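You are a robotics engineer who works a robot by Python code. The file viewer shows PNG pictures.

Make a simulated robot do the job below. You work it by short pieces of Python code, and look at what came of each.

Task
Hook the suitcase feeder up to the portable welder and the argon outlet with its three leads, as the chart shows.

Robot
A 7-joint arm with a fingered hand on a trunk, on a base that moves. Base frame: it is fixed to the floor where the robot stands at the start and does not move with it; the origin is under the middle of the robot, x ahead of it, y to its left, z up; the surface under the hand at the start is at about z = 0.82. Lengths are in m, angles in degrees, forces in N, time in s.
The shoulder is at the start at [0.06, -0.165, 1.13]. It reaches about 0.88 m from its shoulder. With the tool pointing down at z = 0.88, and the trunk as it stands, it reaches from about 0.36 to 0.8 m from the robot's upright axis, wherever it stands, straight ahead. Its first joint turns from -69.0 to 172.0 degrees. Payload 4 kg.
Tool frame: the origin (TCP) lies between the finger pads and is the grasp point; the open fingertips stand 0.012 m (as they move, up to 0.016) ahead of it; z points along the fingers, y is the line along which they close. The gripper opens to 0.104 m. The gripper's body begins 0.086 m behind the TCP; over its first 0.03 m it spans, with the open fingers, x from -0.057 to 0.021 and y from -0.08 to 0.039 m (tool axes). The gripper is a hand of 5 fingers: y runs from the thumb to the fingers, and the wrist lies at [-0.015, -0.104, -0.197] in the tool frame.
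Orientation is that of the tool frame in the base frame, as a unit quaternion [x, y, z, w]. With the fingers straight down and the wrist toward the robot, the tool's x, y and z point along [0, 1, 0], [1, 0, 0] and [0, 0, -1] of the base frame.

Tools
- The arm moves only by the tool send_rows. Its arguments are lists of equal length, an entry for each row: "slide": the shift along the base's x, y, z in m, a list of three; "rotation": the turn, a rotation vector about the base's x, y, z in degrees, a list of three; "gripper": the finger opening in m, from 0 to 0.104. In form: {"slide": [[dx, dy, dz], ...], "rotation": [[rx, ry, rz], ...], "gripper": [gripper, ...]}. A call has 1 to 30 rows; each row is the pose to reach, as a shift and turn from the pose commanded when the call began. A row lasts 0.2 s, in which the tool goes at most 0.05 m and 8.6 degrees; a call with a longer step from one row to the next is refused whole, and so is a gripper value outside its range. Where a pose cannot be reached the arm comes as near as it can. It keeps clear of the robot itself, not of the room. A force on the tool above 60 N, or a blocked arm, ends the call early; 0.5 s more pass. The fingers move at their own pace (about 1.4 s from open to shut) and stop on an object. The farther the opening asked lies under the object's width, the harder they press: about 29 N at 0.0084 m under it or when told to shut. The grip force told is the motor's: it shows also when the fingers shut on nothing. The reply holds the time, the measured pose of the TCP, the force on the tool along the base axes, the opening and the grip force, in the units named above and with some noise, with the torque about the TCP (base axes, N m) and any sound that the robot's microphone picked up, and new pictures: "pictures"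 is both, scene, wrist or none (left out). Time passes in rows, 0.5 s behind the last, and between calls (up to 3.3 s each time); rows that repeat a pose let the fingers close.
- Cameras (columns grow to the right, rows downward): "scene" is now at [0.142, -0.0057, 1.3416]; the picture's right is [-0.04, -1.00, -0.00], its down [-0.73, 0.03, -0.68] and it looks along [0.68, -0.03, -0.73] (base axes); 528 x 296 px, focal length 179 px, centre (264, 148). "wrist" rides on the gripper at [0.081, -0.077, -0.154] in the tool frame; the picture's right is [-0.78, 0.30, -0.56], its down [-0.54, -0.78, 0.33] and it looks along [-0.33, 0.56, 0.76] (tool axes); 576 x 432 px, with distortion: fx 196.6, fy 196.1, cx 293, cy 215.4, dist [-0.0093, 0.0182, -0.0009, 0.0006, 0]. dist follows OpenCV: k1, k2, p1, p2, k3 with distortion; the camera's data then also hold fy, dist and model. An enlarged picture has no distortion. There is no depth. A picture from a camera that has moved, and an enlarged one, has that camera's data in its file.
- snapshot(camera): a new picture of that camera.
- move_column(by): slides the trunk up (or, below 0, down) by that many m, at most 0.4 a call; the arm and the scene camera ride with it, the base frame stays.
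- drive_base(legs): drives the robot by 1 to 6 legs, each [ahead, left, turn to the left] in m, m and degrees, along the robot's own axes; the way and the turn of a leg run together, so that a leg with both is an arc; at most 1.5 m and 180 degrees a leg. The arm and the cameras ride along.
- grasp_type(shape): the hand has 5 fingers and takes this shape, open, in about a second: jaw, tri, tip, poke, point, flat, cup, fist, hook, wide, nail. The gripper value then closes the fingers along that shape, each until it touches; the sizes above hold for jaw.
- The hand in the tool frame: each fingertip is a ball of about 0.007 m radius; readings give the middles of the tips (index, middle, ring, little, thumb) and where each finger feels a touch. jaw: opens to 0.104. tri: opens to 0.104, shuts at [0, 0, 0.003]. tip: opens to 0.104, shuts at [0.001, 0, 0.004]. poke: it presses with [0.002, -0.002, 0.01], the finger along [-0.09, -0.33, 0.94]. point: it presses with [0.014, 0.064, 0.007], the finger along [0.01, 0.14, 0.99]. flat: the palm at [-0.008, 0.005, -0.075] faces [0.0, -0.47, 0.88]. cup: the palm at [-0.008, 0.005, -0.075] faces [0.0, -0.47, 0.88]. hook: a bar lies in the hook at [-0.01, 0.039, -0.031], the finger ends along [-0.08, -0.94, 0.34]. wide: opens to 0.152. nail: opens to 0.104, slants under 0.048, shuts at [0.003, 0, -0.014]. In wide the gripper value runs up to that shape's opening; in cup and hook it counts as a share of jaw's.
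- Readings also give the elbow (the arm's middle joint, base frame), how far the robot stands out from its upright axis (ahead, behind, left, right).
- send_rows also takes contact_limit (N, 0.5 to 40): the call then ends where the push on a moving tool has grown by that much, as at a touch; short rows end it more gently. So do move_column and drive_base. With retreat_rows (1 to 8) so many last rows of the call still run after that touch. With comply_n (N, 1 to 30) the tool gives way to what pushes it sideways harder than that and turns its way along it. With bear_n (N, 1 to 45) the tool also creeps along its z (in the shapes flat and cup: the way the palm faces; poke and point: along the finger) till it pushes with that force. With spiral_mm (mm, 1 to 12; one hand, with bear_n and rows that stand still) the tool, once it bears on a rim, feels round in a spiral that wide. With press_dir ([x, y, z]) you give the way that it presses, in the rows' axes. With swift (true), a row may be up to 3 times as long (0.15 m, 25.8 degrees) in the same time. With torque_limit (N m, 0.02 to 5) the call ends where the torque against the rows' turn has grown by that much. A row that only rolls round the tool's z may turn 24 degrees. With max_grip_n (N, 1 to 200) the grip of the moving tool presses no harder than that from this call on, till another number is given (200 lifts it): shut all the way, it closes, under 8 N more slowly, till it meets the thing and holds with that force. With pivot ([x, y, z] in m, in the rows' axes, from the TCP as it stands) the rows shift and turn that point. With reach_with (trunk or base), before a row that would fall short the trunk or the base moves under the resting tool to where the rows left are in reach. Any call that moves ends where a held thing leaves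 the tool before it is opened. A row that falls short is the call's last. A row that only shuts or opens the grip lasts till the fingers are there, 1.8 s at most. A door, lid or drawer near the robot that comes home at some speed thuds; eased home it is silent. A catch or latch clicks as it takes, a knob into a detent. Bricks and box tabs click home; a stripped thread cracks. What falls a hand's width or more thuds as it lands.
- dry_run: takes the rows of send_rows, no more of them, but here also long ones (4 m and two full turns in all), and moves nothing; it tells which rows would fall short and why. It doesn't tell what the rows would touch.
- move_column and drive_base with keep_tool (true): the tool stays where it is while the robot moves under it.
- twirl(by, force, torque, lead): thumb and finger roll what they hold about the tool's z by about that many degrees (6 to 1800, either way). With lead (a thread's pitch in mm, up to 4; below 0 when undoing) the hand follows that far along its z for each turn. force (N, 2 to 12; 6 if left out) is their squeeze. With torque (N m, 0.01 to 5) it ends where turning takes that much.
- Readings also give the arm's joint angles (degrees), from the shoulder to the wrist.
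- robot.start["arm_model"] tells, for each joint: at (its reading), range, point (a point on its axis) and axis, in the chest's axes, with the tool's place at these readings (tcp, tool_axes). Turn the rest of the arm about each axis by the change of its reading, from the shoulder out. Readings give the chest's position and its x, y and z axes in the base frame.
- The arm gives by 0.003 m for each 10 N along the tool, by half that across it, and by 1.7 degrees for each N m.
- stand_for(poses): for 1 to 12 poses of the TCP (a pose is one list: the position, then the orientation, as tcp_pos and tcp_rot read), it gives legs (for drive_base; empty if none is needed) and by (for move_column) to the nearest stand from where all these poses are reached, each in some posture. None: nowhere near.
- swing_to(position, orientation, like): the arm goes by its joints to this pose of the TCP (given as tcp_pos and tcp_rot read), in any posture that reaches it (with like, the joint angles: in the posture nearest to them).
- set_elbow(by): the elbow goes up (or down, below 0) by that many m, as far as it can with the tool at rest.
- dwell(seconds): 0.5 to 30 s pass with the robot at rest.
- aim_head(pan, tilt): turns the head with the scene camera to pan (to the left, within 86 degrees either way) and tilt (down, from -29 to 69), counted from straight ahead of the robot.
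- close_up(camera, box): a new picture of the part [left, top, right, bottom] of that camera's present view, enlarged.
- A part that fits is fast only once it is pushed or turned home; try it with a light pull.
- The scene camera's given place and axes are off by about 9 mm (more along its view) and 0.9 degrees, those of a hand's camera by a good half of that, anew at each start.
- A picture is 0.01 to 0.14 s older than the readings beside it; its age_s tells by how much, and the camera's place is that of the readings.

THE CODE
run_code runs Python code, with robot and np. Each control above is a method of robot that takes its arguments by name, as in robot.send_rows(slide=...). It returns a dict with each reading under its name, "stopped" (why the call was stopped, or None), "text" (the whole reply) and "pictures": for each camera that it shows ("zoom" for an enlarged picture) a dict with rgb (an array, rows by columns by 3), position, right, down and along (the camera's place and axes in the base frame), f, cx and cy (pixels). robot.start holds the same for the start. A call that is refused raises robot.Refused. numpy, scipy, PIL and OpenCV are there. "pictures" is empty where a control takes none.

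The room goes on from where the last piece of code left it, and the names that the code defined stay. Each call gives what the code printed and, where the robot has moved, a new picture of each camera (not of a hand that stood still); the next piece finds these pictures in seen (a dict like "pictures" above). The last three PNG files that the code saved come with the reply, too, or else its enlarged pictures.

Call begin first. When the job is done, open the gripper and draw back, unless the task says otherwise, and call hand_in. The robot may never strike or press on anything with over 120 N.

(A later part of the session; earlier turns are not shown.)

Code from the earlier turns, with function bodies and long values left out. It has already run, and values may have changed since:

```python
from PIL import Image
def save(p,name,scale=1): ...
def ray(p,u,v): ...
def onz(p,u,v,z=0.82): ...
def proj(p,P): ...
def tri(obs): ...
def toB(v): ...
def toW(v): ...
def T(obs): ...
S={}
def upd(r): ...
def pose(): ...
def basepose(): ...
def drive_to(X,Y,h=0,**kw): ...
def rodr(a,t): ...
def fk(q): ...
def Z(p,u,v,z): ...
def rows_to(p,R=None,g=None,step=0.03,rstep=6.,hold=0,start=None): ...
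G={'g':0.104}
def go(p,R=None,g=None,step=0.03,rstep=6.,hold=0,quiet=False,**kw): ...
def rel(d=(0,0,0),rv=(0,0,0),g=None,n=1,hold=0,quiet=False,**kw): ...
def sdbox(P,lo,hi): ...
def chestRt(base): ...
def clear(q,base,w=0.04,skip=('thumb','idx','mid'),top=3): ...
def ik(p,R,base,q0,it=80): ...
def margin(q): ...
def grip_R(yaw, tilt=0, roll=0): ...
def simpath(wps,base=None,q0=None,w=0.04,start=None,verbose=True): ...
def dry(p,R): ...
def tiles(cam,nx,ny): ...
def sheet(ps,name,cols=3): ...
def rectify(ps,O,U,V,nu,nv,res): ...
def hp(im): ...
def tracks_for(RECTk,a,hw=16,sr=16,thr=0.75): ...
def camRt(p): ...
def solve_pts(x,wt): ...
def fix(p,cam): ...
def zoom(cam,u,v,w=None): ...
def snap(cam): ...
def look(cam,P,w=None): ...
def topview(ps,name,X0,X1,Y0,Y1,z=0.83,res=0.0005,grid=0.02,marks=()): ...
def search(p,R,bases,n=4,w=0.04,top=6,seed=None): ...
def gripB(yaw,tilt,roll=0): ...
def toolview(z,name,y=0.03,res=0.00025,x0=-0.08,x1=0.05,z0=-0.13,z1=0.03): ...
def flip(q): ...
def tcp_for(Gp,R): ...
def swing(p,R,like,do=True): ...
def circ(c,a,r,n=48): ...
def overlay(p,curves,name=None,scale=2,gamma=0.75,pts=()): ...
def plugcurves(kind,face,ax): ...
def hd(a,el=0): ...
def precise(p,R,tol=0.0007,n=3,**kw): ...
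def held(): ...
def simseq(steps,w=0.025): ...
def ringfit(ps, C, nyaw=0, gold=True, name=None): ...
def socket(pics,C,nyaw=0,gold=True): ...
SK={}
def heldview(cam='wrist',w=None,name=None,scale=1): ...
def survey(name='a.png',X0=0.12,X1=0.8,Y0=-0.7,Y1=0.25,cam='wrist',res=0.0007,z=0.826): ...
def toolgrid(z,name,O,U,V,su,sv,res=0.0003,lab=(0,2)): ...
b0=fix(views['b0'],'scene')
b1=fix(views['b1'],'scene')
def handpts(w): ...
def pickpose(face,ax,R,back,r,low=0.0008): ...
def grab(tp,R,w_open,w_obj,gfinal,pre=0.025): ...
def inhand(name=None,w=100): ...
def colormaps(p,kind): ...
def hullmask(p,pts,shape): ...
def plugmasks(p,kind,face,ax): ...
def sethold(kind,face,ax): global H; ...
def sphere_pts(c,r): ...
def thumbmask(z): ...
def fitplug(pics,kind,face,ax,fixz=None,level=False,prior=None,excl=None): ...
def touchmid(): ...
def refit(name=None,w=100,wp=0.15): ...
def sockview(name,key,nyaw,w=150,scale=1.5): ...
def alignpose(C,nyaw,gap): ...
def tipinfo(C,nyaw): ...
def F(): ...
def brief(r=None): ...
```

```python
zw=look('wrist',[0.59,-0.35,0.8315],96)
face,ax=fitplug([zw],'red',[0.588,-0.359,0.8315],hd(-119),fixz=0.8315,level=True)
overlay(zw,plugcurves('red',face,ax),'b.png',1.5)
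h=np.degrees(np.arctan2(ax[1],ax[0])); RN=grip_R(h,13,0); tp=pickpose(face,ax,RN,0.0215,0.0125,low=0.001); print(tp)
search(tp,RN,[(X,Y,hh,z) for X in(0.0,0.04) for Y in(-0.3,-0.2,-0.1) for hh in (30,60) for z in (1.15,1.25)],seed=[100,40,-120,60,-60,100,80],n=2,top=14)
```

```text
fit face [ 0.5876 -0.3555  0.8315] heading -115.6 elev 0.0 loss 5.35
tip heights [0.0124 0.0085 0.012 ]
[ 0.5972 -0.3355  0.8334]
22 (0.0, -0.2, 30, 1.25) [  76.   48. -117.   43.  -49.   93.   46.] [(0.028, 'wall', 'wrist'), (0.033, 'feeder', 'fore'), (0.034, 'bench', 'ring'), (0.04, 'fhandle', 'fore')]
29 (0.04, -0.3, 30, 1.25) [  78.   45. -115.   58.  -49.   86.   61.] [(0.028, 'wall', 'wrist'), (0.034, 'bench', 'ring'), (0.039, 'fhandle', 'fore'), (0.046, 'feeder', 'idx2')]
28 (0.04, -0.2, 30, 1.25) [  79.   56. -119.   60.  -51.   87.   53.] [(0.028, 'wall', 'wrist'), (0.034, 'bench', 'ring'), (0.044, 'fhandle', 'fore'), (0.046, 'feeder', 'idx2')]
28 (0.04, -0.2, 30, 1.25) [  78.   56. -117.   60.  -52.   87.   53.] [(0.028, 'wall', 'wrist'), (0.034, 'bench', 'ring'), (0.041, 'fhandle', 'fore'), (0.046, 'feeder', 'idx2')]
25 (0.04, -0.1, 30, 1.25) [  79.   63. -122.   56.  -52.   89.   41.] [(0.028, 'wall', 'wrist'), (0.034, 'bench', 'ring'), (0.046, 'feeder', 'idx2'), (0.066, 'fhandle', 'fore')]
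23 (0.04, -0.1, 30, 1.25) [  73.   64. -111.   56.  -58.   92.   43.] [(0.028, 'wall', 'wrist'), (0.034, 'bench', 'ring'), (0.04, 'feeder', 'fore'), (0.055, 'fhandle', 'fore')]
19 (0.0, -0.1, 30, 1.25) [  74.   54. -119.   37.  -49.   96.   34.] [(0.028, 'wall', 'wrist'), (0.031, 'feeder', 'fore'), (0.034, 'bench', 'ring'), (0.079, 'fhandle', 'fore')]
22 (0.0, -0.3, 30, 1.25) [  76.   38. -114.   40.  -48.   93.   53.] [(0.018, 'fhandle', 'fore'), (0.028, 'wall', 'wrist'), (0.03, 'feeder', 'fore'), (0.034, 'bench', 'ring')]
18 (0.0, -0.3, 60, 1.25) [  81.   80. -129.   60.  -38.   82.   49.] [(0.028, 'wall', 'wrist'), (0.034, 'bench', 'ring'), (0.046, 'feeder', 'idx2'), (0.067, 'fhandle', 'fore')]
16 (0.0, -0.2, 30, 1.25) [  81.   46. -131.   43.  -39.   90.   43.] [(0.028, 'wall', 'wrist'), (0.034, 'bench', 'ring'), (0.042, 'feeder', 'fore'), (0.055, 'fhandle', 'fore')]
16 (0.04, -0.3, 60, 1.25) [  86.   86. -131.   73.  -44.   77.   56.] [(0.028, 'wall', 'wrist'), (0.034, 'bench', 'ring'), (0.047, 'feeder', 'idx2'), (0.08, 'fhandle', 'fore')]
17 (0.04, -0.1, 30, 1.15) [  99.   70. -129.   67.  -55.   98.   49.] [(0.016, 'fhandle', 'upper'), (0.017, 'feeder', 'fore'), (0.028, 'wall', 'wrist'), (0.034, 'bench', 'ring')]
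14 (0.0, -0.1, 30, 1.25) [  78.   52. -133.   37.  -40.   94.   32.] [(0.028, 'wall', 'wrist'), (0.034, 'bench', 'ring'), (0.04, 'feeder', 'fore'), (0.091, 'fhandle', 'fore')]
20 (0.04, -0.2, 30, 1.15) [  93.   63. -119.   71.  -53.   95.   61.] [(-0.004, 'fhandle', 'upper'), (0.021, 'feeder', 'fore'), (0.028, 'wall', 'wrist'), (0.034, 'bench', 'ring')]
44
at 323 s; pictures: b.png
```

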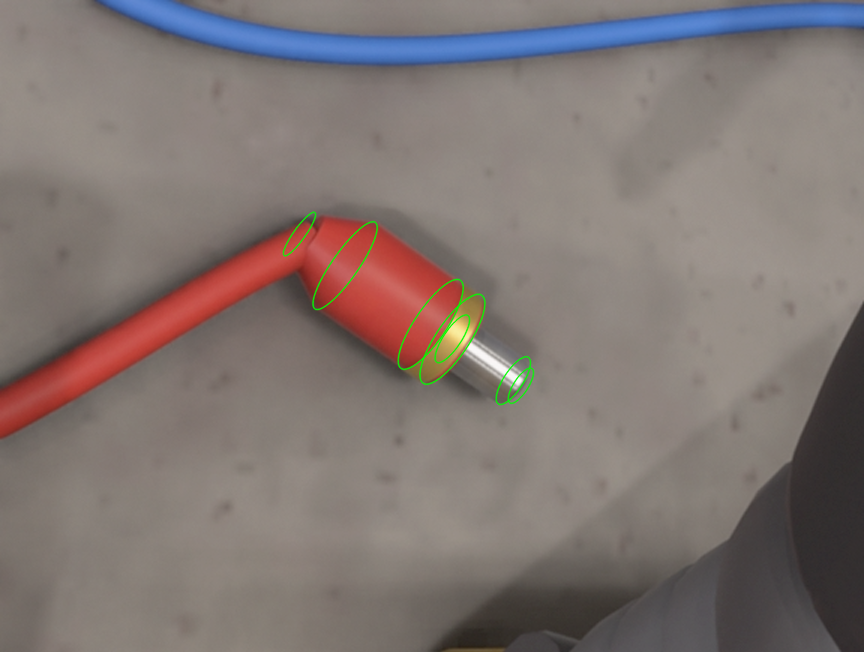

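```python
print('shelf corner',T([(b0,207.5,239.5),(b1,67,239.5)]))
print('leg foot',toB(onz(b0,212,288,0)),toB(onz(b1,263,289,0)))
upd(robot.aim_head(pan=0,tilt=69)); z=snap('scene'); save(z,'a.png',2)
for uv in [(232,275),(245,263),(268,262),(290,264),(299,275)]: pass
search(tp,RN,[(X,Y,hh,z) for X in(0.0,0.02) for Y in(-0.22,-0.15) for hh in (35,45) for z in (1.25,1.3)],seed=[80,56,-120,55,-52,88,50],n=1,top=16)
```

```text
shelf corner (array([0.3498, 0.349 , 0.2883]), [0.0006, 0.0006])
leg foot [0.1969 0.3337 0.    ] [ 0.1925 -0.8372  0.    ]
24 (0.0, -0.22, 35, 1.25) [  77.   54. -119.   48.  -47.   91.   48.] [(0.028, 'wall', 'wrist'), (0.034, 'bench', 'ring'), (0.04, 'feeder', 'fore'), (0.041, 'fhandle', 'fore')]
25 (0.0, -0.22, 35, 1.3) [  69.   48. -118.   36.  -44.   90.   42.] [(0.028, 'wall', 'wrist'), (0.034, 'bench', 'ring'), (0.046, 'feeder', 'fore'), (0.062, 'fhandle', 'fore')]
27 (0.0, -0.22, 45, 1.25) [  76.   68. -120.   54.  -46.   88.   47.] [(0.028, 'wall', 'wrist'), (0.034, 'bench', 'ring'), (0.046, 'feeder', 'idx2'), (0.053, 'fhandle', 'fore')]
28 (0.0, -0.22, 45, 1.3) [  67.   62. -119.   44.  -41.   85.   41.] [(0.028, 'wall', 'wrist'), (0.034, 'bench', 'ring'), (0.046, 'feeder', 'idx2'), (0.076, 'fhandle', 'fore')]
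23 (0.0, -0.15, 35, 1.25) [  75.   59. -120.   45.  -48.   92.   40.] [(0.028, 'wall', 'wrist'), (0.034, 'bench', 'ring'), (0.038, 'feeder', 'fore'), (0.061, 'fhandle', 'fore')]
24 (0.0, -0.15, 35, 1.3) [  66.   52. -118.   33.  -44.   91.   34.] [(0.028, 'wall', 'wrist'), (0.034, 'bench', 'ring'), (0.045, 'feeder', 'fore'), (0.085, 'fhandle', 'fore')]
26 (0.0, -0.15, 45, 1.25) [  74.   73. -121.   50.  -46.   89.   39.] [(0.028, 'wall', 'wrist'), (0.034, 'bench', 'ring'), (0.046, 'feeder', 'idx2'), (0.074, 'fhandle', 'fore')]
27 (0.0, -0.15, 45, 1.3) [  63.   65. -120.   40.  -39.   87.   33.] [(0.028, 'wall', 'wrist'), (0.034, 'bench', 'ring'), (0.046, 'feeder', 'idx2'), (0.1, 'fhandle', 'fore')]
28 (0.02, -0.22, 35, 1.25) [  78.   58. -119.   56.  -49.   87.   51.] [(0.028, 'wall', 'wrist'), (0.034, 'bench', 'ring'), (0.044, 'fhandle', 'fore'), (0.047, 'feeder', 'idx2')]
29 (0.02, -0.22, 35, 1.3) [  71.   52. -118.   47.  -46.   85.   46.] [(0.028, 'wall', 'wrist'), (0.034, 'bench', 'ring'), (0.046, 'feeder', 'idx2'), (0.064, 'fhandle', 'fore')]
26 (0.02, -0.22, 45, 1.25) [  78.   72. -121.   61.  -48.   85.   50.] [(0.028, 'wall', 'wrist'), (0.034, 'bench', 'ring'), (0.046, 'feeder', 'idx2'), (0.056, 'fhandle', 'fore')]
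28 (0.02, -0.22, 45, 1.3) [  69.   65. -119.   53.  -43.   82.   45.] [(0.028, 'wall', 'wrist'), (0.034, 'bench', 'ring'), (0.046, 'feeder', 'idx2'), (0.08, 'fhandle', 'fore')]
26 (0.02, -0.15, 35, 1.25) [  77.   63. -120.   54.  -50.   89.   44.] [(0.028, 'wall', 'wrist'), (0.034, 'bench', 'ring'), (0.046, 'feeder', 'idx2'), (0.058, 'fhandle', 'fore')]
28 (0.02, -0.15, 35, 1.3) [  69.   57. -119.   44.  -46.   87.   39.] [(0.028, 'wall', 'wrist'), (0.034, 'bench', 'ring'), (0.046, 'feeder', 'idx2'), (0.082, 'fhandle', 'fore')]
25 (0.02, -0.15, 45, 1.25) [  76.   76. -122.   58.  -48.   87.   42.] [(0.028, 'wall', 'wrist'), (0.034, 'bench', 'ring'), (0.046, 'feeder', 'idx2'), (0.071, 'fhandle', 'fore')]
26 (0.02, -0.15, 45, 1.3) [  66.   70. -121.   49.  -41.   83.   36.] [(0.028, 'wall', 'wrist'), (0.034, 'bench', 'ring'), (0.046, 'feeder', 'idx2'), (0.1, 'fhandle', 'fore')]
16
at 324 s; pictures: scene, wrist, a.png
```

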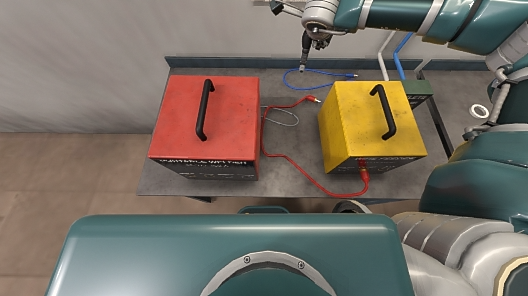

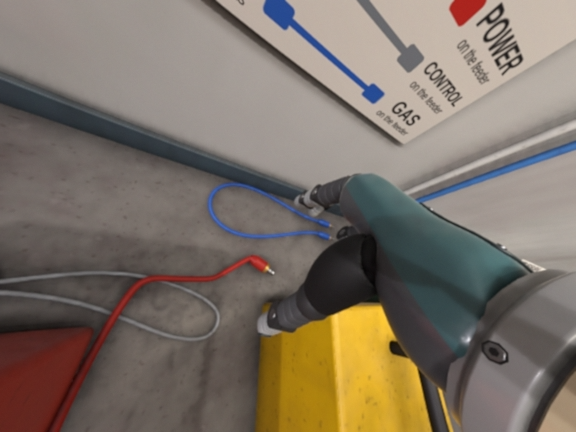

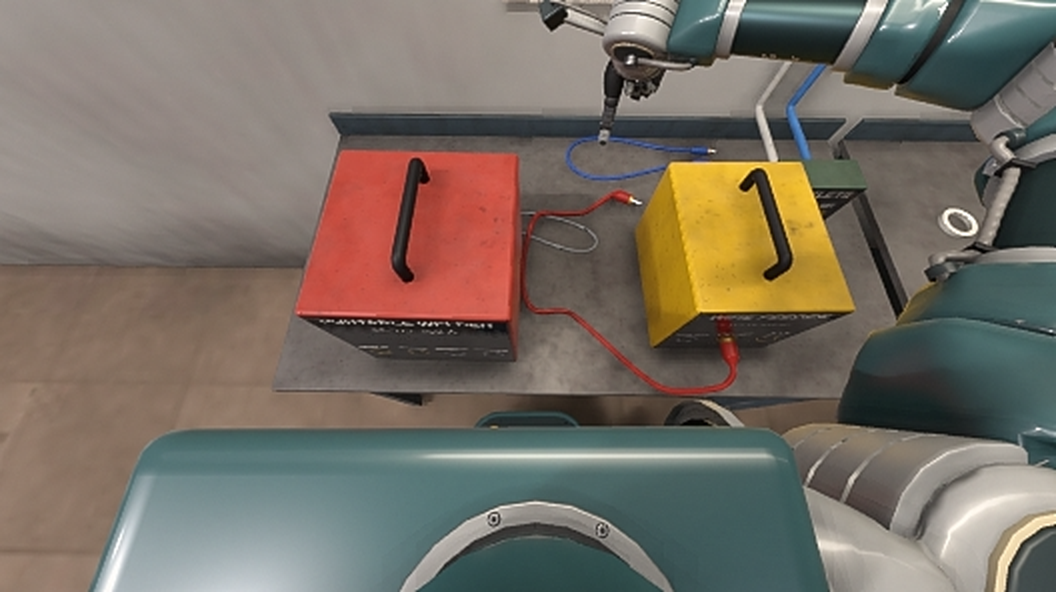

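```python
G['g']=0.04
seq=[('go',[0.56,-0.3,1.2],grip_R(0,10)),('keep',[0.015,-0.18,40,1.338]),('go',[0.58,-0.33,1.15],grip_R(-70,13)),('go',tp+[0,0,0.2],RN),('keep',[0.015,-0.18,40,1.3]),('go',tp,RN),('go',tp+[0,0,0.15],RN),('go',[0.55,-0.24,1.15],grip_R(-30,13))]
simseq(seq,w=0.04)
go(*seq[0][1:],quiet=True)
drive_to(0.015,-0.18,40,keep_tool=True); brief()
```

```text
[ 0.56 -0.3   1.2 ] err 0.0002 margin 1 worst (0.114, 'feeder', 'mid') q [ 101.   34.  -97.   89. -110.  114.  -37.] [(0.154, 'feeder', 'mid'), (0.161, 'wall', 'cam')]
keep [ 0.015 -0.18  40.     1.338] tcp [ 0.5774 -0.256   1.2061] err 0.0811 margin 1 worst (0.154, 'feeder', 'mid') q [ 155.   82. -146.  121. -101.  114.  -18.]
[ 0.58 -0.33  1.15] err 0.0208 margin 1 worst (0.086, 'wall', 'wrist') q [ 135.   74. -146.   90.  -70.  114.   34.] [(0.086, 'wall', 'wrist'), (0.108, 'feeder', 'mid')]
[ 0.5972 -0.3355  1.0334] err 0.0002 margin 1 worst (0.028, 'wall', 'wrist') q [ 113.   72. -146.   68.  -47.   94.   53.] [(0.028, 'wall', 'wrist'), (0.052, 'feeder', 'idx')]
keep [ 0.015 -0.18  40.     1.3  ] tcp [ 0.5972 -0.3355  1.0334] err 0.0000 margin 1 worst (0.028, 'wall', 'wrist') q [ 120.   75. -145.   71.  -50.  100.   56.]
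[ 0.5972 -0.3355  0.8334] err 0.0000 margin 1 worst (0.028, 'wall', 'wrist') q [  77.   57. -141.   47.  -29.   81.   35.] [(0.028, 'wall', 'wrist'), (0.034, 'bench', 'ring')]
[ 0.5972 -0.3355  0.9834] err 0.0001 margin 1 worst (0.028, 'wall', 'wrist') q [ 110.   71. -146.   68.  -46.   93.   51.] [(0.028, 'wall', 'wrist'), (0.047, 'feeder', 'idx2')]
[ 0.55 -0.24  1.15] err 0.0002 margin 1 worst (0.032, 'wall', 'wrist') q [ 138.   62. -144.  109.  -75.  114.   19.] [(0.135, 'feeder', 'idx'), (0.143, 'welder', 'thumb')]
t 333.0 | p [ 0.5596 -0.3003  1.2014] x [ 0.985 -0.009  0.172] z [ 0.172 -0.003 -0.985] | q [ 136   67 -134  118  -95  115  -15] base [ 0.016 -0.179 31.186  1.342]
  F [ 0.   0.3 -0.6] T [ 0.01 -0.04 -0.01] w 0.0392 g 0.0
  >> cut short: leg 2
at 333 s; pictures: scene, wrist
```

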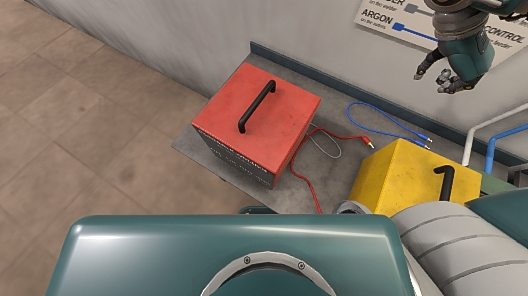

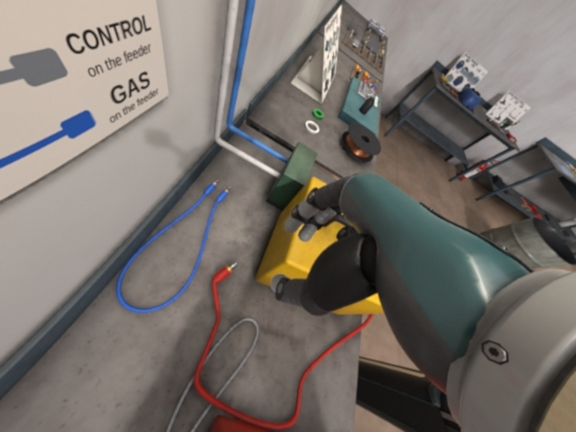

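```python
upd(robot.dwell(seconds=0.5)); brief(); print(G, S['shape'])
seq=[('go',[0.58,-0.3,1.05],grip_R(-10,16)),('go',[0.59,-0.31,1.0],grip_R(-70,14)),('go',tp+[0,0,0.14],RN),('keep',[0.016,-0.179,31.2,1.31]),('go',tp,RN),('go',tp+[0,0,0.13],RN),('go',[0.58,-0.28,1.02],grip_R(-50,13)),('go',[0.55,-0.24,1.08],grip_R(-30,13))]
simseq(seq,w=0.04)
```

```text
t 333.5 | p [ 0.56   -0.3003  1.2014] x [ 0.985 -0.011  0.17 ] z [ 0.17  -0.005 -0.986] | q [ 136   67 -134  118  -95  115  -15] base [ 0.016 -0.179 31.178  1.342]
  F [-0.1  0.1  0.2] T [-0.01 -0.01 -0.01] w 0.0392 g 0.1
{'g': 0.04} tri
[ 0.58 -0.3   1.05] err 0.0000 margin 3 worst (0.046, 'feeder', 'ring') q [ 113.   60. -140.  111. -104.   96.    5.] [(0.046, 'feeder', 'ring'), (0.123, 'welder', 'wrist')]
[ 0.59 -0.31  1.  ] err 0.0000 margin 8 worst (0.031, 'feeder', 'mid2') q [  97.   53. -132.   76.  -69.   96.   31.] [(0.034, 'feeder', 'idx2'), (0.078, 'wall', 'wrist')]
[ 0.5972 -0.3355  0.9734] err 0.0000 margin 16 worst (0.028, 'wall', 'wrist') q [  89.   58. -127.   58.  -47.   91.   49.] [(0.028, 'wall', 'wrist'), (0.047, 'feeder', 'idx2')]
keep [ 0.016 -0.179 31.2    1.31 ] tcp [ 0.5972 -0.3355  0.9734] err 0.0000 margin 20 worst (0.028, 'wall', 'wrist') q [  93.   60. -127.   62.  -48.   94.   52.]
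[ 0.5972 -0.3355  0.8334] err 0.0000 margin 20 worst (0.028, 'wall', 'wrist') q [  70.   46. -125.   38.  -41.   87.   38.] [(0.028, 'wall', 'wrist'), (0.034, 'bench', 'ring')]
[ 0.5972 -0.3355  0.9634] err 0.0000 margin 19 worst (0.028, 'wall', 'wrist') q [  92.   59. -128.   61.  -48.   93.   51.] [(0.028, 'wall', 'wrist'), (0.046, 'feeder', 'idx2')]
[ 0.58 -0.28  1.02] err 0.0000 margin 14 worst (0.031, 'wall', 'wrist') q [ 106.   53. -131.   89.  -76.  101.   25.] [(0.047, 'feeder', 'idx2'), (0.102, 'wall', 'cam')]
[ 0.55 -0.24  1.08] err 0.0000 margin 9 worst (0.06, 'feeder', 'idx2') q [ 114.   52. -130.  104.  -80.  106.   20.] [(0.093, 'feeder', 'idx'), (0.105, 'welder', 'palm')]
at 333 s; pictures: scene, wrist
```

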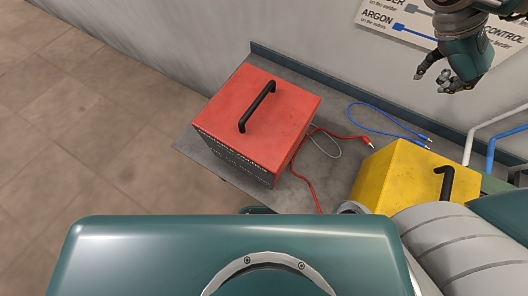

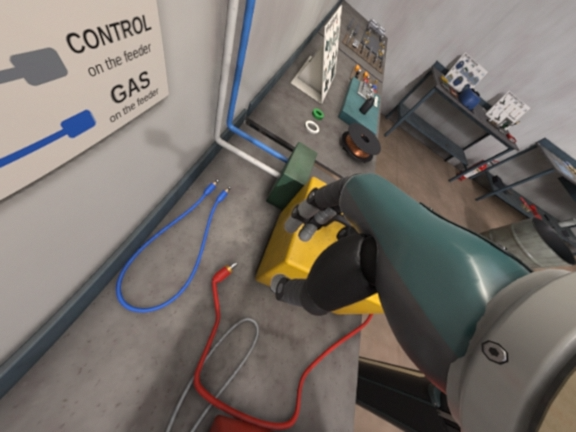

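```python
upd(robot.aim_head(pan=-40,tilt=48))
go([0.585,-0.29,1.06],grip_R(-10,16),quiet=True)
go([0.595,-0.305,1.0],grip_R(-70,14),quiet=True); print(clear(S['joint angles'],basepose()))
go(tp+[-0.004,0,0.14],RN,rstep=4,step=0.01); print(clear(S['joint angles'],basepose()))
upd(robot.move_column(by=-0.03))
go(tp+[0,0,0.06],RN,step=0.01,contact_limit=5,hold=1); print(clear(S['joint angles'],basepose()))
zw=look('wrist',face,100)
face,ax=fitplug([zw],'red',face,ax,fixz=0.8315,level=True,excl=[thumbmask(zw)])
overlay(zw,plugcurves('red',face,ax),'b.png',1.5); save(look('scene',[0.62,-0.33,0.95],220),'a.png',2)
```

```text
[(0.039, 'feeder', 'idx2'), (0.077, 'wall', 'wrist'), (0.151, 'fhandle', 'idx2')]
t 343.1 | p [ 0.5951 -0.3382  0.9714] x [-0.417 -0.88   0.229] z [-0.098 -0.207 -0.973] | q [  86   61 -119   61  -53   93   52] base [ 0.016 -0.179 31.17   1.341]
  F [ 0.1 -0.  -0.5] T [ 0.03  0.01 -0.01] w 0.0392 g 0.0
[(0.033, 'wall', 'wrist'), (0.041, 'feeder', 'idx2'), (0.142, 'fhandle', 'fore')]
t 346.6 | p [ 0.5976 -0.3364  0.8925] x [-0.424 -0.879  0.219] z [-0.093 -0.199 -0.976] | q [  78   56 -119   53  -50   89   47] base [ 0.016 -0.18  31.17   1.313]
  F [-0.4  0.9  0.6] T [ 0.   -0.02  0.  ] w 0.0392 g 0.1
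[(0.031, 'wall', 'wrist'), (0.043, 'feeder', 'idx2'), (0.096, 'fhandle', 'fore')]
fit face [ 0.5879 -0.3546  0.8315] heading -116.6 elev 0.0 loss 7.73
at 347 s; pictures: scene, wrist, b.png, a.png
```

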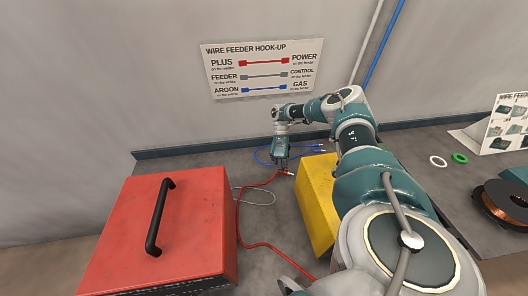

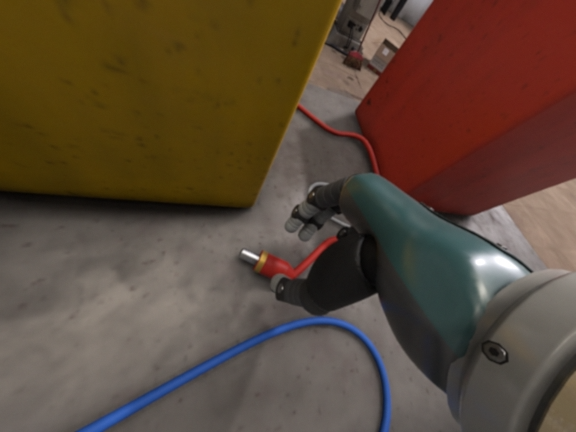

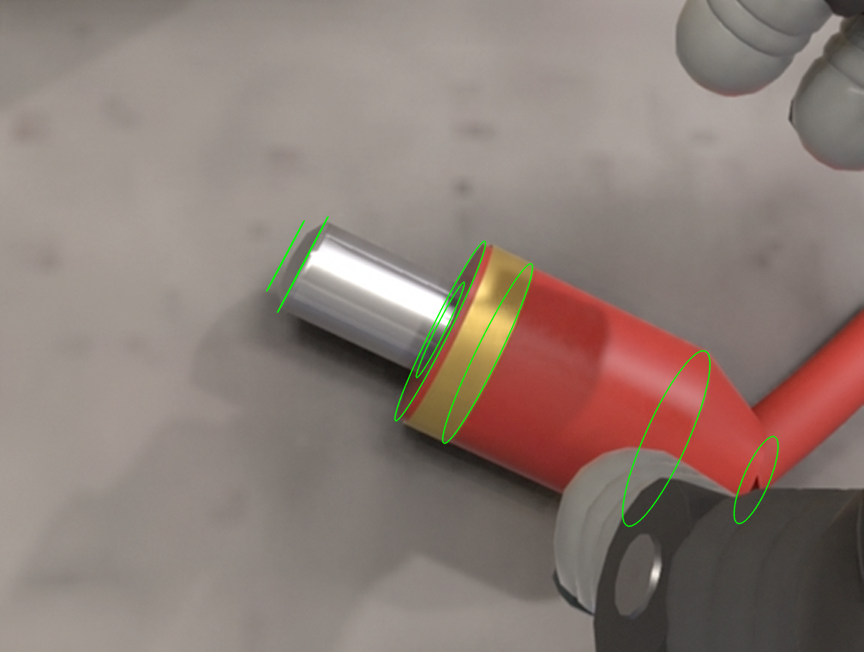

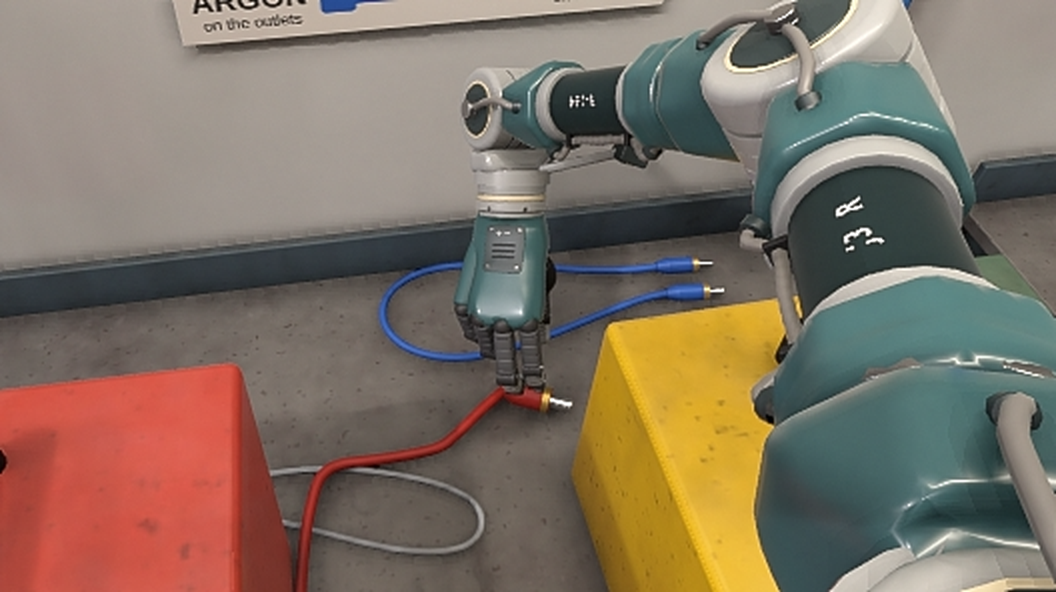

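```python
face=face-0.0005*ax; h=np.degrees(np.arctan2(ax[1],ax[0])); RN=grip_R(h,13,0); tp=pickpose(face,ax,RN,0.021,0.0125,low=0.001); print(tp)
grab(tp,RN,0.038,0.025,0.01); print(clear(S['joint angles'],basepose()))
if not S['stopped']:
    rel(g=0.022,hold=2,quiet=True); rel(g=0.010,hold=4)
    sethold('red',face,ax); i0=refit()
    rel([0,0,0.04],n=5,hold=2); i1=refit(); sheet([i0,i1],'a.png',2)
```

```text
tip heights [0.0124 0.0085 0.012 ]
[ 0.5979 -0.3348  0.8334]
t 349.6 | p [ 0.5983 -0.3357  0.859 ] x [-0.439 -0.872  0.218] z [-0.098 -0.195 -0.976] | q [  72   52 -118   46  -48   88   44] base [ 0.016 -0.18  31.17   1.312]
  F [ 0.7  0.2 -0.2] T [-0.02 -0.02  0.01] w 0.0373 g 0.1
t 353.5 | p [ 0.5978 -0.3347  0.8346] x [-0.437 -0.869  0.231] z [-0.11  -0.203 -0.973] | q [  68   48 -117   38  -47   89   41] base [ 0.015 -0.179 31.166  1.312]
  F [ 0.9 -0.1  1.1] T [0.02 0.06 0.  ] w 0.0288 g 0.0
  >> touch: [-, [-0.0122, 0.0193, 0.0116], -, -, -]
  >> stopped in row 2: the held thing left the tool; the commanded pose is now the measured one
t 354.4 | p [ 0.5955 -0.3348  0.835 ] x [-0.437 -0.869  0.232] z [-0.112 -0.204 -0.973] | q [  68   48 -117   38  -47   89   41] base [ 0.015 -0.18  31.166  1.312]
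  F [-1.2 -0.3  2.5] T [0.08 0.06 0.01] w 0.0298 g 0.0
  >> touch: [-, [-0.013, 0.0194, 0.0128], -, -, -]
[(0.029, 'wall', 'wrist'), (0.039, 'bench', 'ring'), (0.045, 'feeder', 'idx2')]
t 357.1 | p [ 0.5969 -0.3348  0.8341] x [-0.437 -0.869  0.232] z [-0.112 -0.204 -0.973] | q [  68   48 -117   38  -47   89   41] base [ 0.015 -0.18  31.166  1.312]
  F [-0.6 -0.2  1.8] T [0.02 0.03 0.01] w 0.0199 g 29.0
  >> touch: [[0.0071, 0.0134, 0.0035], [-0.0104, 0.0131, 0.0039], -, -, [-0.0001, -0.0111, 0.0024]]
fit face [ 0.5863 -0.3531  0.8301] heading -116.9 elev -1.7 loss 10.62
   in hand [0.0196 0.0012 0.0088] [0.9652 0.0014 0.2615] off touch mid [-0.0001  0.0001  0.0002]
t 358.7 | p [ 0.5986 -0.3353  0.8735] x [-0.437 -0.869  0.231] z [-0.11  -0.203 -0.973] | q [  74   53 -117   48  -49   90   46] base [ 0.016 -0.179 31.17   1.311]
  F [-0.7 -0.1 -0.7] T [-0.   -0.01 -0.01] w 0.0193 g 29.0
  >> touch: [[0.0077, 0.0136, 0.0044], [-0.0095, 0.0134, 0.0017], -, -, [-0.0002, -0.0114, 0.0018]]
fit face [ 0.5877 -0.3532  0.8697] heading -117.6 elev -2.5 loss 10.76
   in hand [0.0195 0.0017 0.0086] [0.9618 0.0131 0.2733] off touch mid [-0.0001  0.0003  0.0004]
at 359 s; pictures: scene, wrist, a.png
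```

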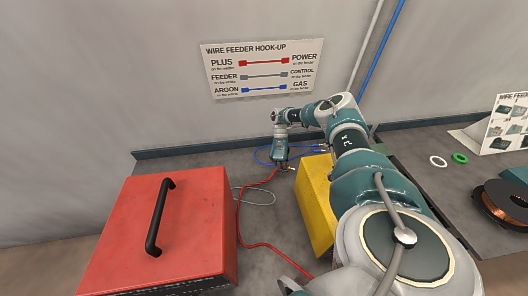

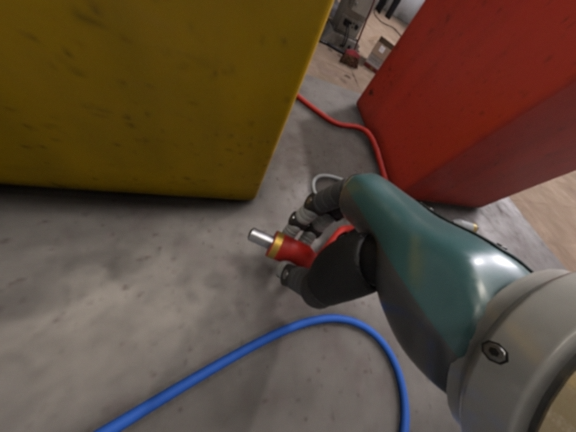

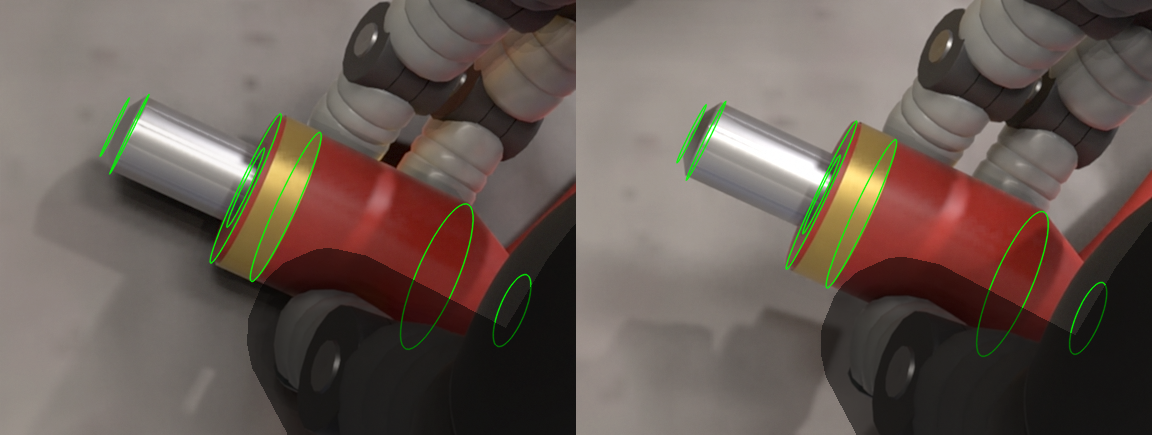

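```python
def st(): print('   ',S['time_s'],pose()[0],'F',F().round(1),'T',toB(S['wrist_torque']).round(2),'w',S['width'],'g',S['grasp_force'],S.get('touch'),S['stopped'],clear(S['joint angles'],basepose(),G['g'],top=1))
ok=True
for p,R in [([0.592,-0.33,0.97],RN),([0.58,-0.28,1.02],grip_R(-55,13)),([0.55,-0.235,1.06],grip_R(-30,13))]:
    r=go(p,R,step=0.015,rstep=4,quiet=True); st()
    if r['stopped']: ok=False;break
if ok:
    r=drive_to(-0.25,-0.179,31.2,contact_limit=5); st()
i0=refit(); Image.fromarray(i0).save('b.png')
save(snap('scene'),'a.png',2)
```

```text
360.6 [ 0.592  -0.3291  0.9681] F [ 0.5  0.4 -0.2] T [ 0.02 -0.01  0.05] w 0.0192 g 28.6 [[0.0083, 0.0127, 0.0037], [-0.0082, 0.013, 0.0014], None, None, [0.0, -0.0105, 0.0028]] None [(0.036, 'wall', 'wrist')]
    364.3 [ 0.5776 -0.2801  1.0196] F [ 0.1  0.3 -1.2] T [-0.03 -0.04 -0.03] w 0.0192 g 28.7 [[0.0084, 0.013, 0.0042], [-0.0082, 0.0133, 0.0019], None, None, [0.0006, -0.0104, 0.0018]] None [(0.056, 'feeder', 'idx2')]
    366.1 [ 0.551  -0.2368  1.0614] F [-0.2  0.9 -0.5] T [ 0.04 -0.01  0.04] w 0.0196 g 28.7 [[0.0078, 0.0131, 0.0037], [-0.0097, 0.0123, 0.0019], None, None, [0.0003, -0.0109, 0.0021]] None [(0.093, 'welder', 'palm')]
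    372.0 [ 0.2863 -0.2306  1.0615] F [ 0.6  0.3 -0.3] T [ 0.02 -0.01 -0.01] w 0.0189 g 28.8 [[0.0075, 0.0134, 0.0042], [-0.0109, 0.0128, 0.0018], None, None, [-0.0008, -0.0114, 0.0015]] None [(0.083, 'welder', 'palm')]
fit face [ 0.3039 -0.2403  1.0569] heading -27.7 elev -2.3 loss 12.04
   in hand [ 0.0185 -0.0004  0.009 ] [ 0.9631 -0.0386  0.2662] off touch mid [-0.0004 -0.0004  0.0012]
at 372 s; pictures: scene, wrist, b.png, a.png
```

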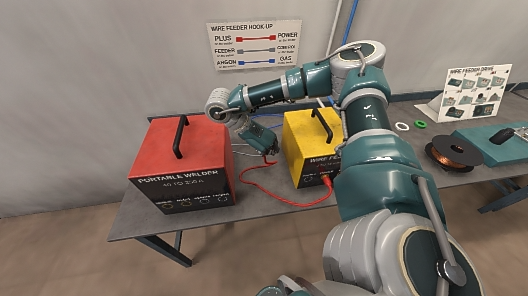

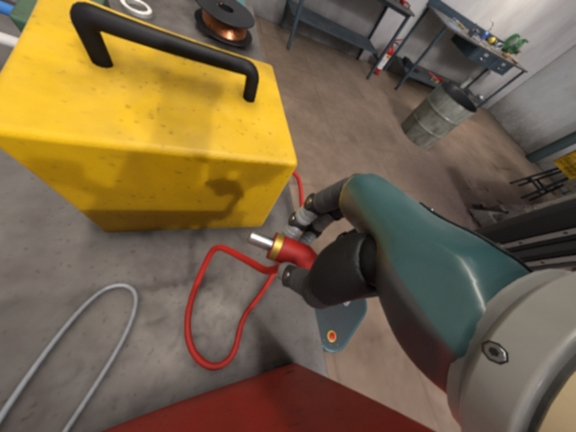

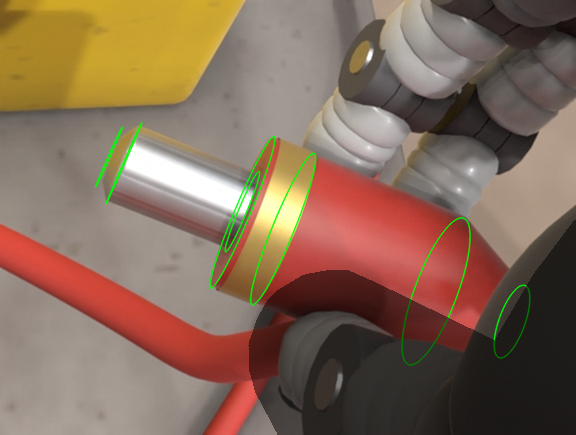

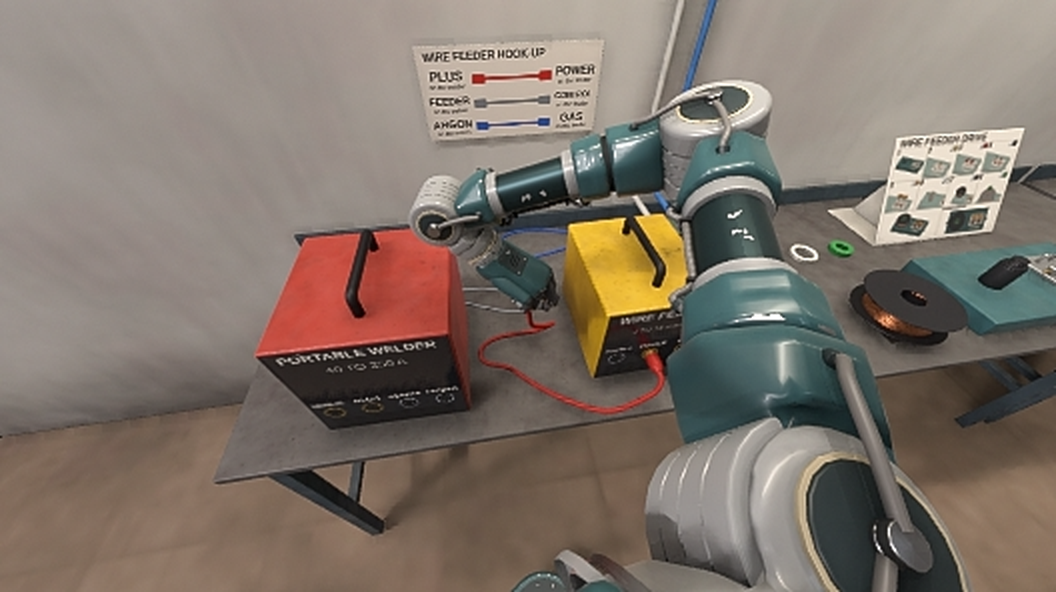

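```python
upd(robot.move_column(by=0.095)); st()
r=rel([0,0.05,0.06],n=4,quiet=True); st()
r=drive_to(-0.47,-0.05,31.2,contact_limit=5); st()
a=snap('scene')
if not r['stopped']:
    r=drive_to(-0.62,0.06,31.2,contact_limit=4); st()
upd(robot.aim_head(pan=-40,tilt=40))
save(a,'a.png',2); save(snap('scene'),'b.png',2)
```

```text
373.7 [ 0.2865 -0.2314  1.1564] F [-0.  -0.1 -0.6] T [ 0.    0.03 -0.03] w 0.0189 g 29.1 [[0.008, 0.0131, 0.0045], [-0.0099, 0.0133, 0.0024], None, None, [-0.0008, -0.0118, 0.0021]] None [(0.13, 'welder', 'thumb')]
    375.2 [ 0.2873 -0.183   1.2161] F [ 0.5  0.4 -1.1] T [-0.03  0.02  0.  ] w 0.0195 g 29.0 [[0.0067, 0.0128, 0.0042], [-0.0097, 0.0128, 0.0018], None, None, [-0.0004, -0.0122, 0.0022]] None [(0.137, 'welder', 'thumb')]
    380.7 [ 0.0639 -0.065   1.2154] F [ 1.2 -0.6 -1.2] T [ 0.01 -0.03  0.02] w 0.0191 g 29.2 [[0.0081, 0.0132, 0.004], [-0.0079, 0.0122, 0.0026], None, None, [0.0009, -0.0122, 0.0015]] None [(0.178, 'welder', 'thumb')]
    385.1 [-0.0826  0.0439  1.2155] F [-0.3 -0.3 -1.1] T [-0.01 -0.02 -0.04] w 0.019 g 28.8 [[0.008, 0.0123, 0.0043], [-0.008, 0.012, 0.0028], None, None, [0.0011, -0.0122, 0.0015]] None [(0.306, 'welder', 'thumb')]
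at 388 s; pictures: scene, wrist, a.png, b.png
```

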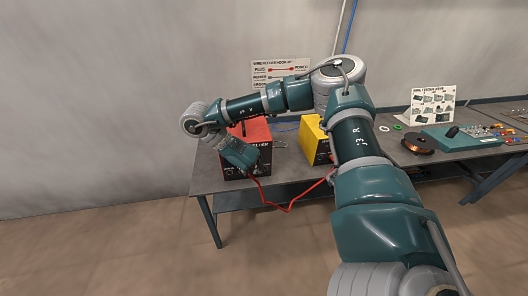

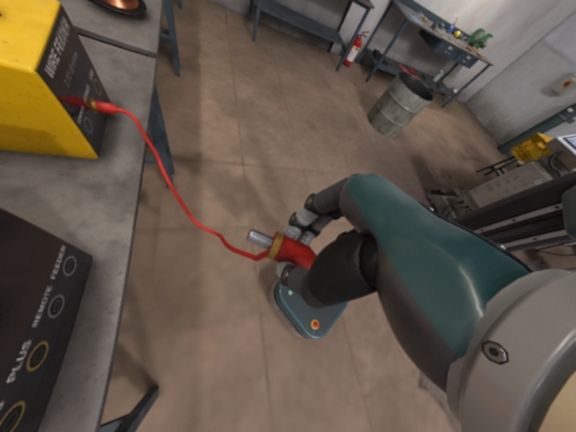

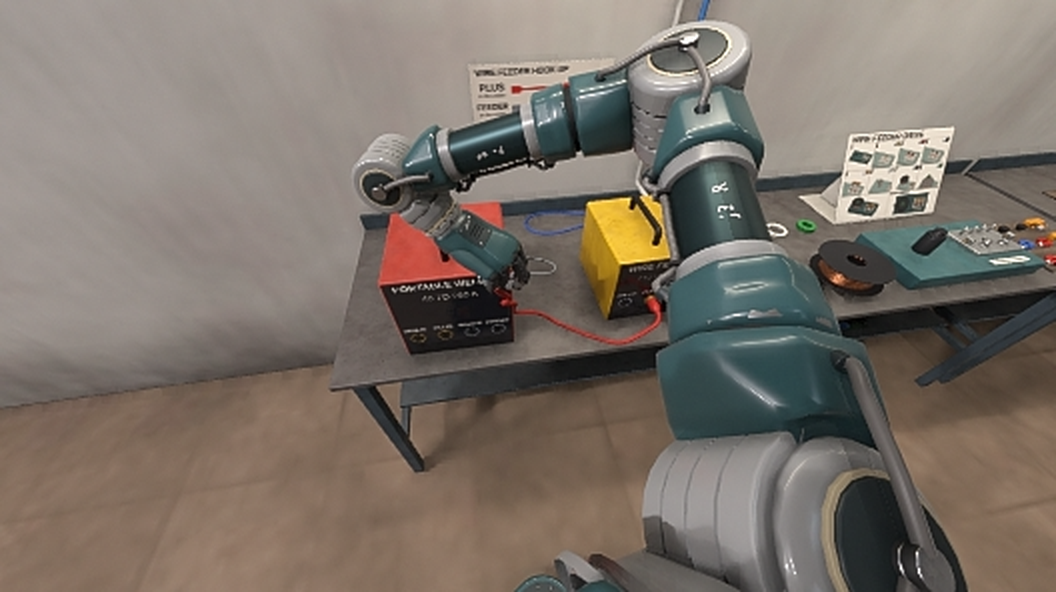

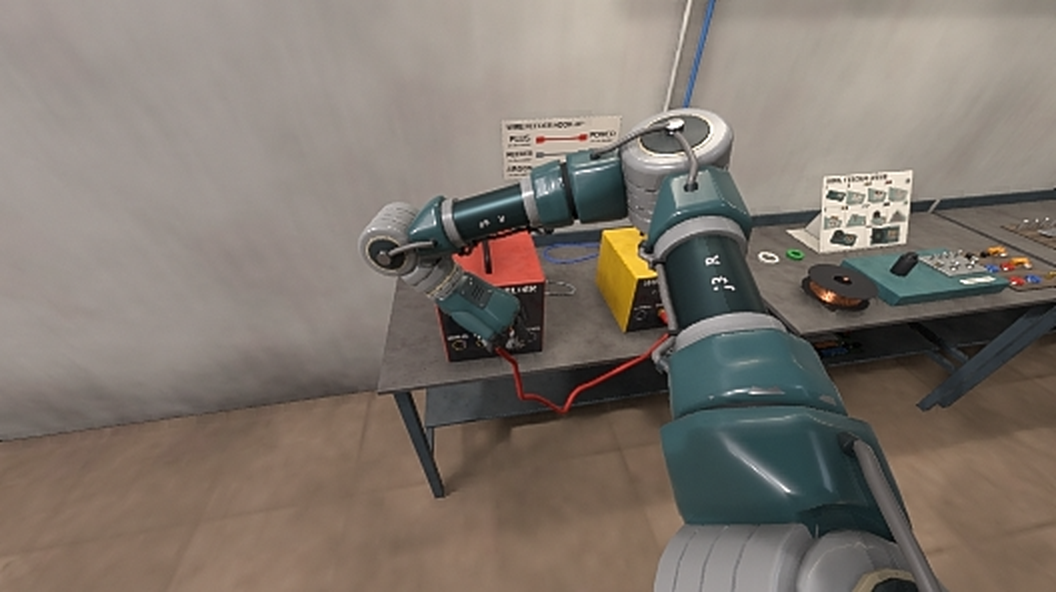

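```python
for roll in (-24,-30):
    print(roll); Rr=grip_R(-0.6,15.5,roll); pp=SK['PLUS']-Rr.apply([0.0185,0,0.008])
    search(pp,Rr,[(X,Y,hh,z) for X in(-0.2,-0.3) for Y in(0.35,0.5,0.65) for hh in (0,-25) for z in (1.2,1.35)],seed=[90,20,-120,100,-120,95,0],n=1,top=7,w=0.02)
```

```text
-24
13 (-0.3, 0.5, -25, 1.2) [  98.   20. -134.   93. -133.   92.  -25.] [(0.002, 'welder', 'idx'), (0.105, 'bench', 'ring'), (0.112, 'whandle', 'kn'), (0.406, 'feeder', 'idx2')]
11 (-0.3, 0.35, -25, 1.35) [  76.   -4. -136.   73. -131.   96.  -13.] [(0.002, 'welder', 'idx'), (0.105, 'bench', 'ring'), (0.112, 'whandle', 'kn'), (0.406, 'feeder', 'idx2')]
10 (-0.3, 0.65, -25, 1.2) [  98.   31. -137.   81. -140.   74.  -36.] [(0.002, 'welder', 'idx'), (0.105, 'bench', 'ring'), (0.112, 'whandle', 'kn'), (0.406, 'feeder', 'idx2')]
10 (-0.3, 0.35, -25, 1.2) [  95.    3. -127.   93. -123.  105.  -17.] [(0.002, 'welder', 'idx'), (0.105, 'bench', 'ring'), (0.112, 'whandle', 'kn'), (0.406, 'feeder', 'idx2')]
9 (-0.3, 0.35, 0, 1.35) [  79.   24. -138.   90. -128.   99.    0.] [(0.002, 'welder', 'idx'), (0.105, 'bench', 'ring'), (0.112, 'whandle', 'kn'), (0.406, 'feeder', 'idx2')]
9 (-0.2, 0.35, -25, 1.35) [  77.    3. -138.   94. -133.  105.    1.] [(0.002, 'welder', 'idx'), (0.105, 'bench', 'ring'), (0.11, 'whandle', 'fore'), (0.406, 'feeder', 'idx2')]
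9 (-0.2, 0.5, -25, 1.2) [ 101.   29. -138.  114. -138.   99.  -15.] [(0.002, 'welder', 'idx'), (0.105, 'bench', 'ring'), (0.112, 'whandle', 'kn'), (0.406, 'feeder', 'idx2')]
23
-30
11 (-0.3, 0.5, -25, 1.2) [  97.   16. -136.   92. -135.   96.  -23.] [(0.002, 'welder', 'idx'), (0.102, 'bench', 'thumbb'), (0.115, 'whandle', 'kn'), (0.412, 'feeder', 'idx2')]
9 (-0.3, 0.35, -25, 1.35) [  74.   -7. -138.   69. -131.  100.  -14.] [(0.002, 'welder', 'idx'), (0.102, 'bench', 'thumbb'), (0.115, 'whandle', 'kn'), (0.412, 'feeder', 'idx2')]
8 (-0.3, 0.35, 0, 1.35) [  77.   20. -139.   86. -127.  103.    0.] [(0.002, 'welder', 'idx'), (0.102, 'bench', 'thumbb'), (0.115, 'whandle', 'kn'), (0.412, 'feeder', 'idx2')]
7 (-0.3, 0.65, -25, 1.2) [  97.   28. -140.   81. -143.   78.  -33.] [(0.002, 'welder', 'idx'), (0.102, 'bench', 'thumbb'), (0.115, 'whandle', 'kn'), (0.412, 'feeder', 'idx2')]
6 (-0.3, 0.35, -25, 1.2) [  94.   -1. -130.   91. -124.  109.  -16.] [(0.002, 'welder', 'idx'), (0.102, 'bench', 'thumbb'), (0.115, 'whandle', 'kn'), (0.412, 'feeder', 'idx2')]
6 (-0.2, 0.5, -25, 1.2) [ 100.   25. -141.  113. -138.  103.  -12.] [(0.002, 'welder', 'idx'), (0.102, 'bench', 'thumbb'), (0.115, 'whandle', 'kn'), (0.412, 'feeder', 'idx2')]
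6 (-0.2, 0.35, -25, 1.35) [  75.   -1. -140.   91. -132.  109.    1.] [(0.002, 'welder', 'idx'), (0.102, 'bench', 'thumbb'), (0.113, 'whandle', 'fore'), (0.412, 'feeder', 'idx2')]
23
at 388 s; pictures: none, as the robot has not moved
```

```python
Rr=grip_R(-0.6,15.5,-25); pp=SK['PLUS']-Rr.apply([0.0185,0,0.008])
seq=[('base',[-0.62,0.06,31.2,1.28]),('go',[-0.06,0.05,0.98],grip_R(-20,15,-5)),('keep',[-0.55,0.35,31.2,1.28]),('keep',[-0.55,0.35,-10,1.28]),('go',[-0.05,0.07,0.93],Rr),('base',[-0.35,0.35,-10,1.28]),('keep',[-0.32,0.42,-10,1.22]),('go',pp-[0.05,0,0],Rr),('go',pp,Rr)]
G['g']=0.010
simseq(seq)
```

```text
base [-0.62  0.06 31.2   1.28] tcp [-0.0867  0.0512  1.0895] err 0.0000 margin 999 worst (0.261, 'welder', 'cam') q [ 113.   46. -122.  100.  -75.  112.   23.]
[-0.06  0.05  0.98] err 0.0000 margin 5 worst (0.187, 'welder', 'cam') q [ 100.   39. -127.   92.  -87.  103.   15.] [(0.187, 'welder', 'cam'), (0.229, 'whandle', 'cam')]
keep [-0.55  0.35 31.2   1.28] tcp [-0.06  0.05  0.98] err 0.0000 margin 2 worst (0.187, 'welder', 'cam') q [ 119.   98. -140.  121. -127.  113.  -10.]
keep [ -0.55   0.35 -10.     1.28] tcp [-0.06  0.05  0.98] err 0.0000 margin 2 worst (0.187, 'welder', 'cam') q [ 102.   29. -128.   99. -106.   96.   -5.]
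[-0.05  0.07  0.93] err 0.0000 margin 8 worst (0.185, 'welder', 'cam') q [  95.   15. -139.   96. -120.  100.   -6.] [(0.203, 'welder', 'cam'), (0.248, 'bench', 'idx2')]
base [ -0.35   0.35 -10.     1.28] tcp [0.15 0.07 0.93] err 0.0000 margin 999 worst (0.025, 'welder', 'cam') q [  95.   15. -139.   96. -120.  100.   -6.]
keep [ -0.32   0.42 -10.     1.22] tcp [0.15 0.07 0.93] err 0.0000 margin 3 worst (0.025, 'welder', 'cam') q [ 106.   27. -144.  110. -123.   99.   -9.]
[0.1405 0.0786 0.897 ] err 0.0000 margin 3 worst (0.031, 'welder', 'cam') q [ 101.   25. -144.  109. -125.   99.   -5.] [(0.037, 'welder', 'cam'), (0.11, 'bench', 'thumbb')]
[0.1905 0.0786 0.897 ] err 0.0000 margin 4 worst (0.002, 'welder', 'idx') q [ 100.   22. -142.   98. -123.   95.  -11.] [(0.002, 'welder', 'idx'), (0.105, 'bench', 'ring')]
at 388 s; pictures: none, as the robot has not moved
```

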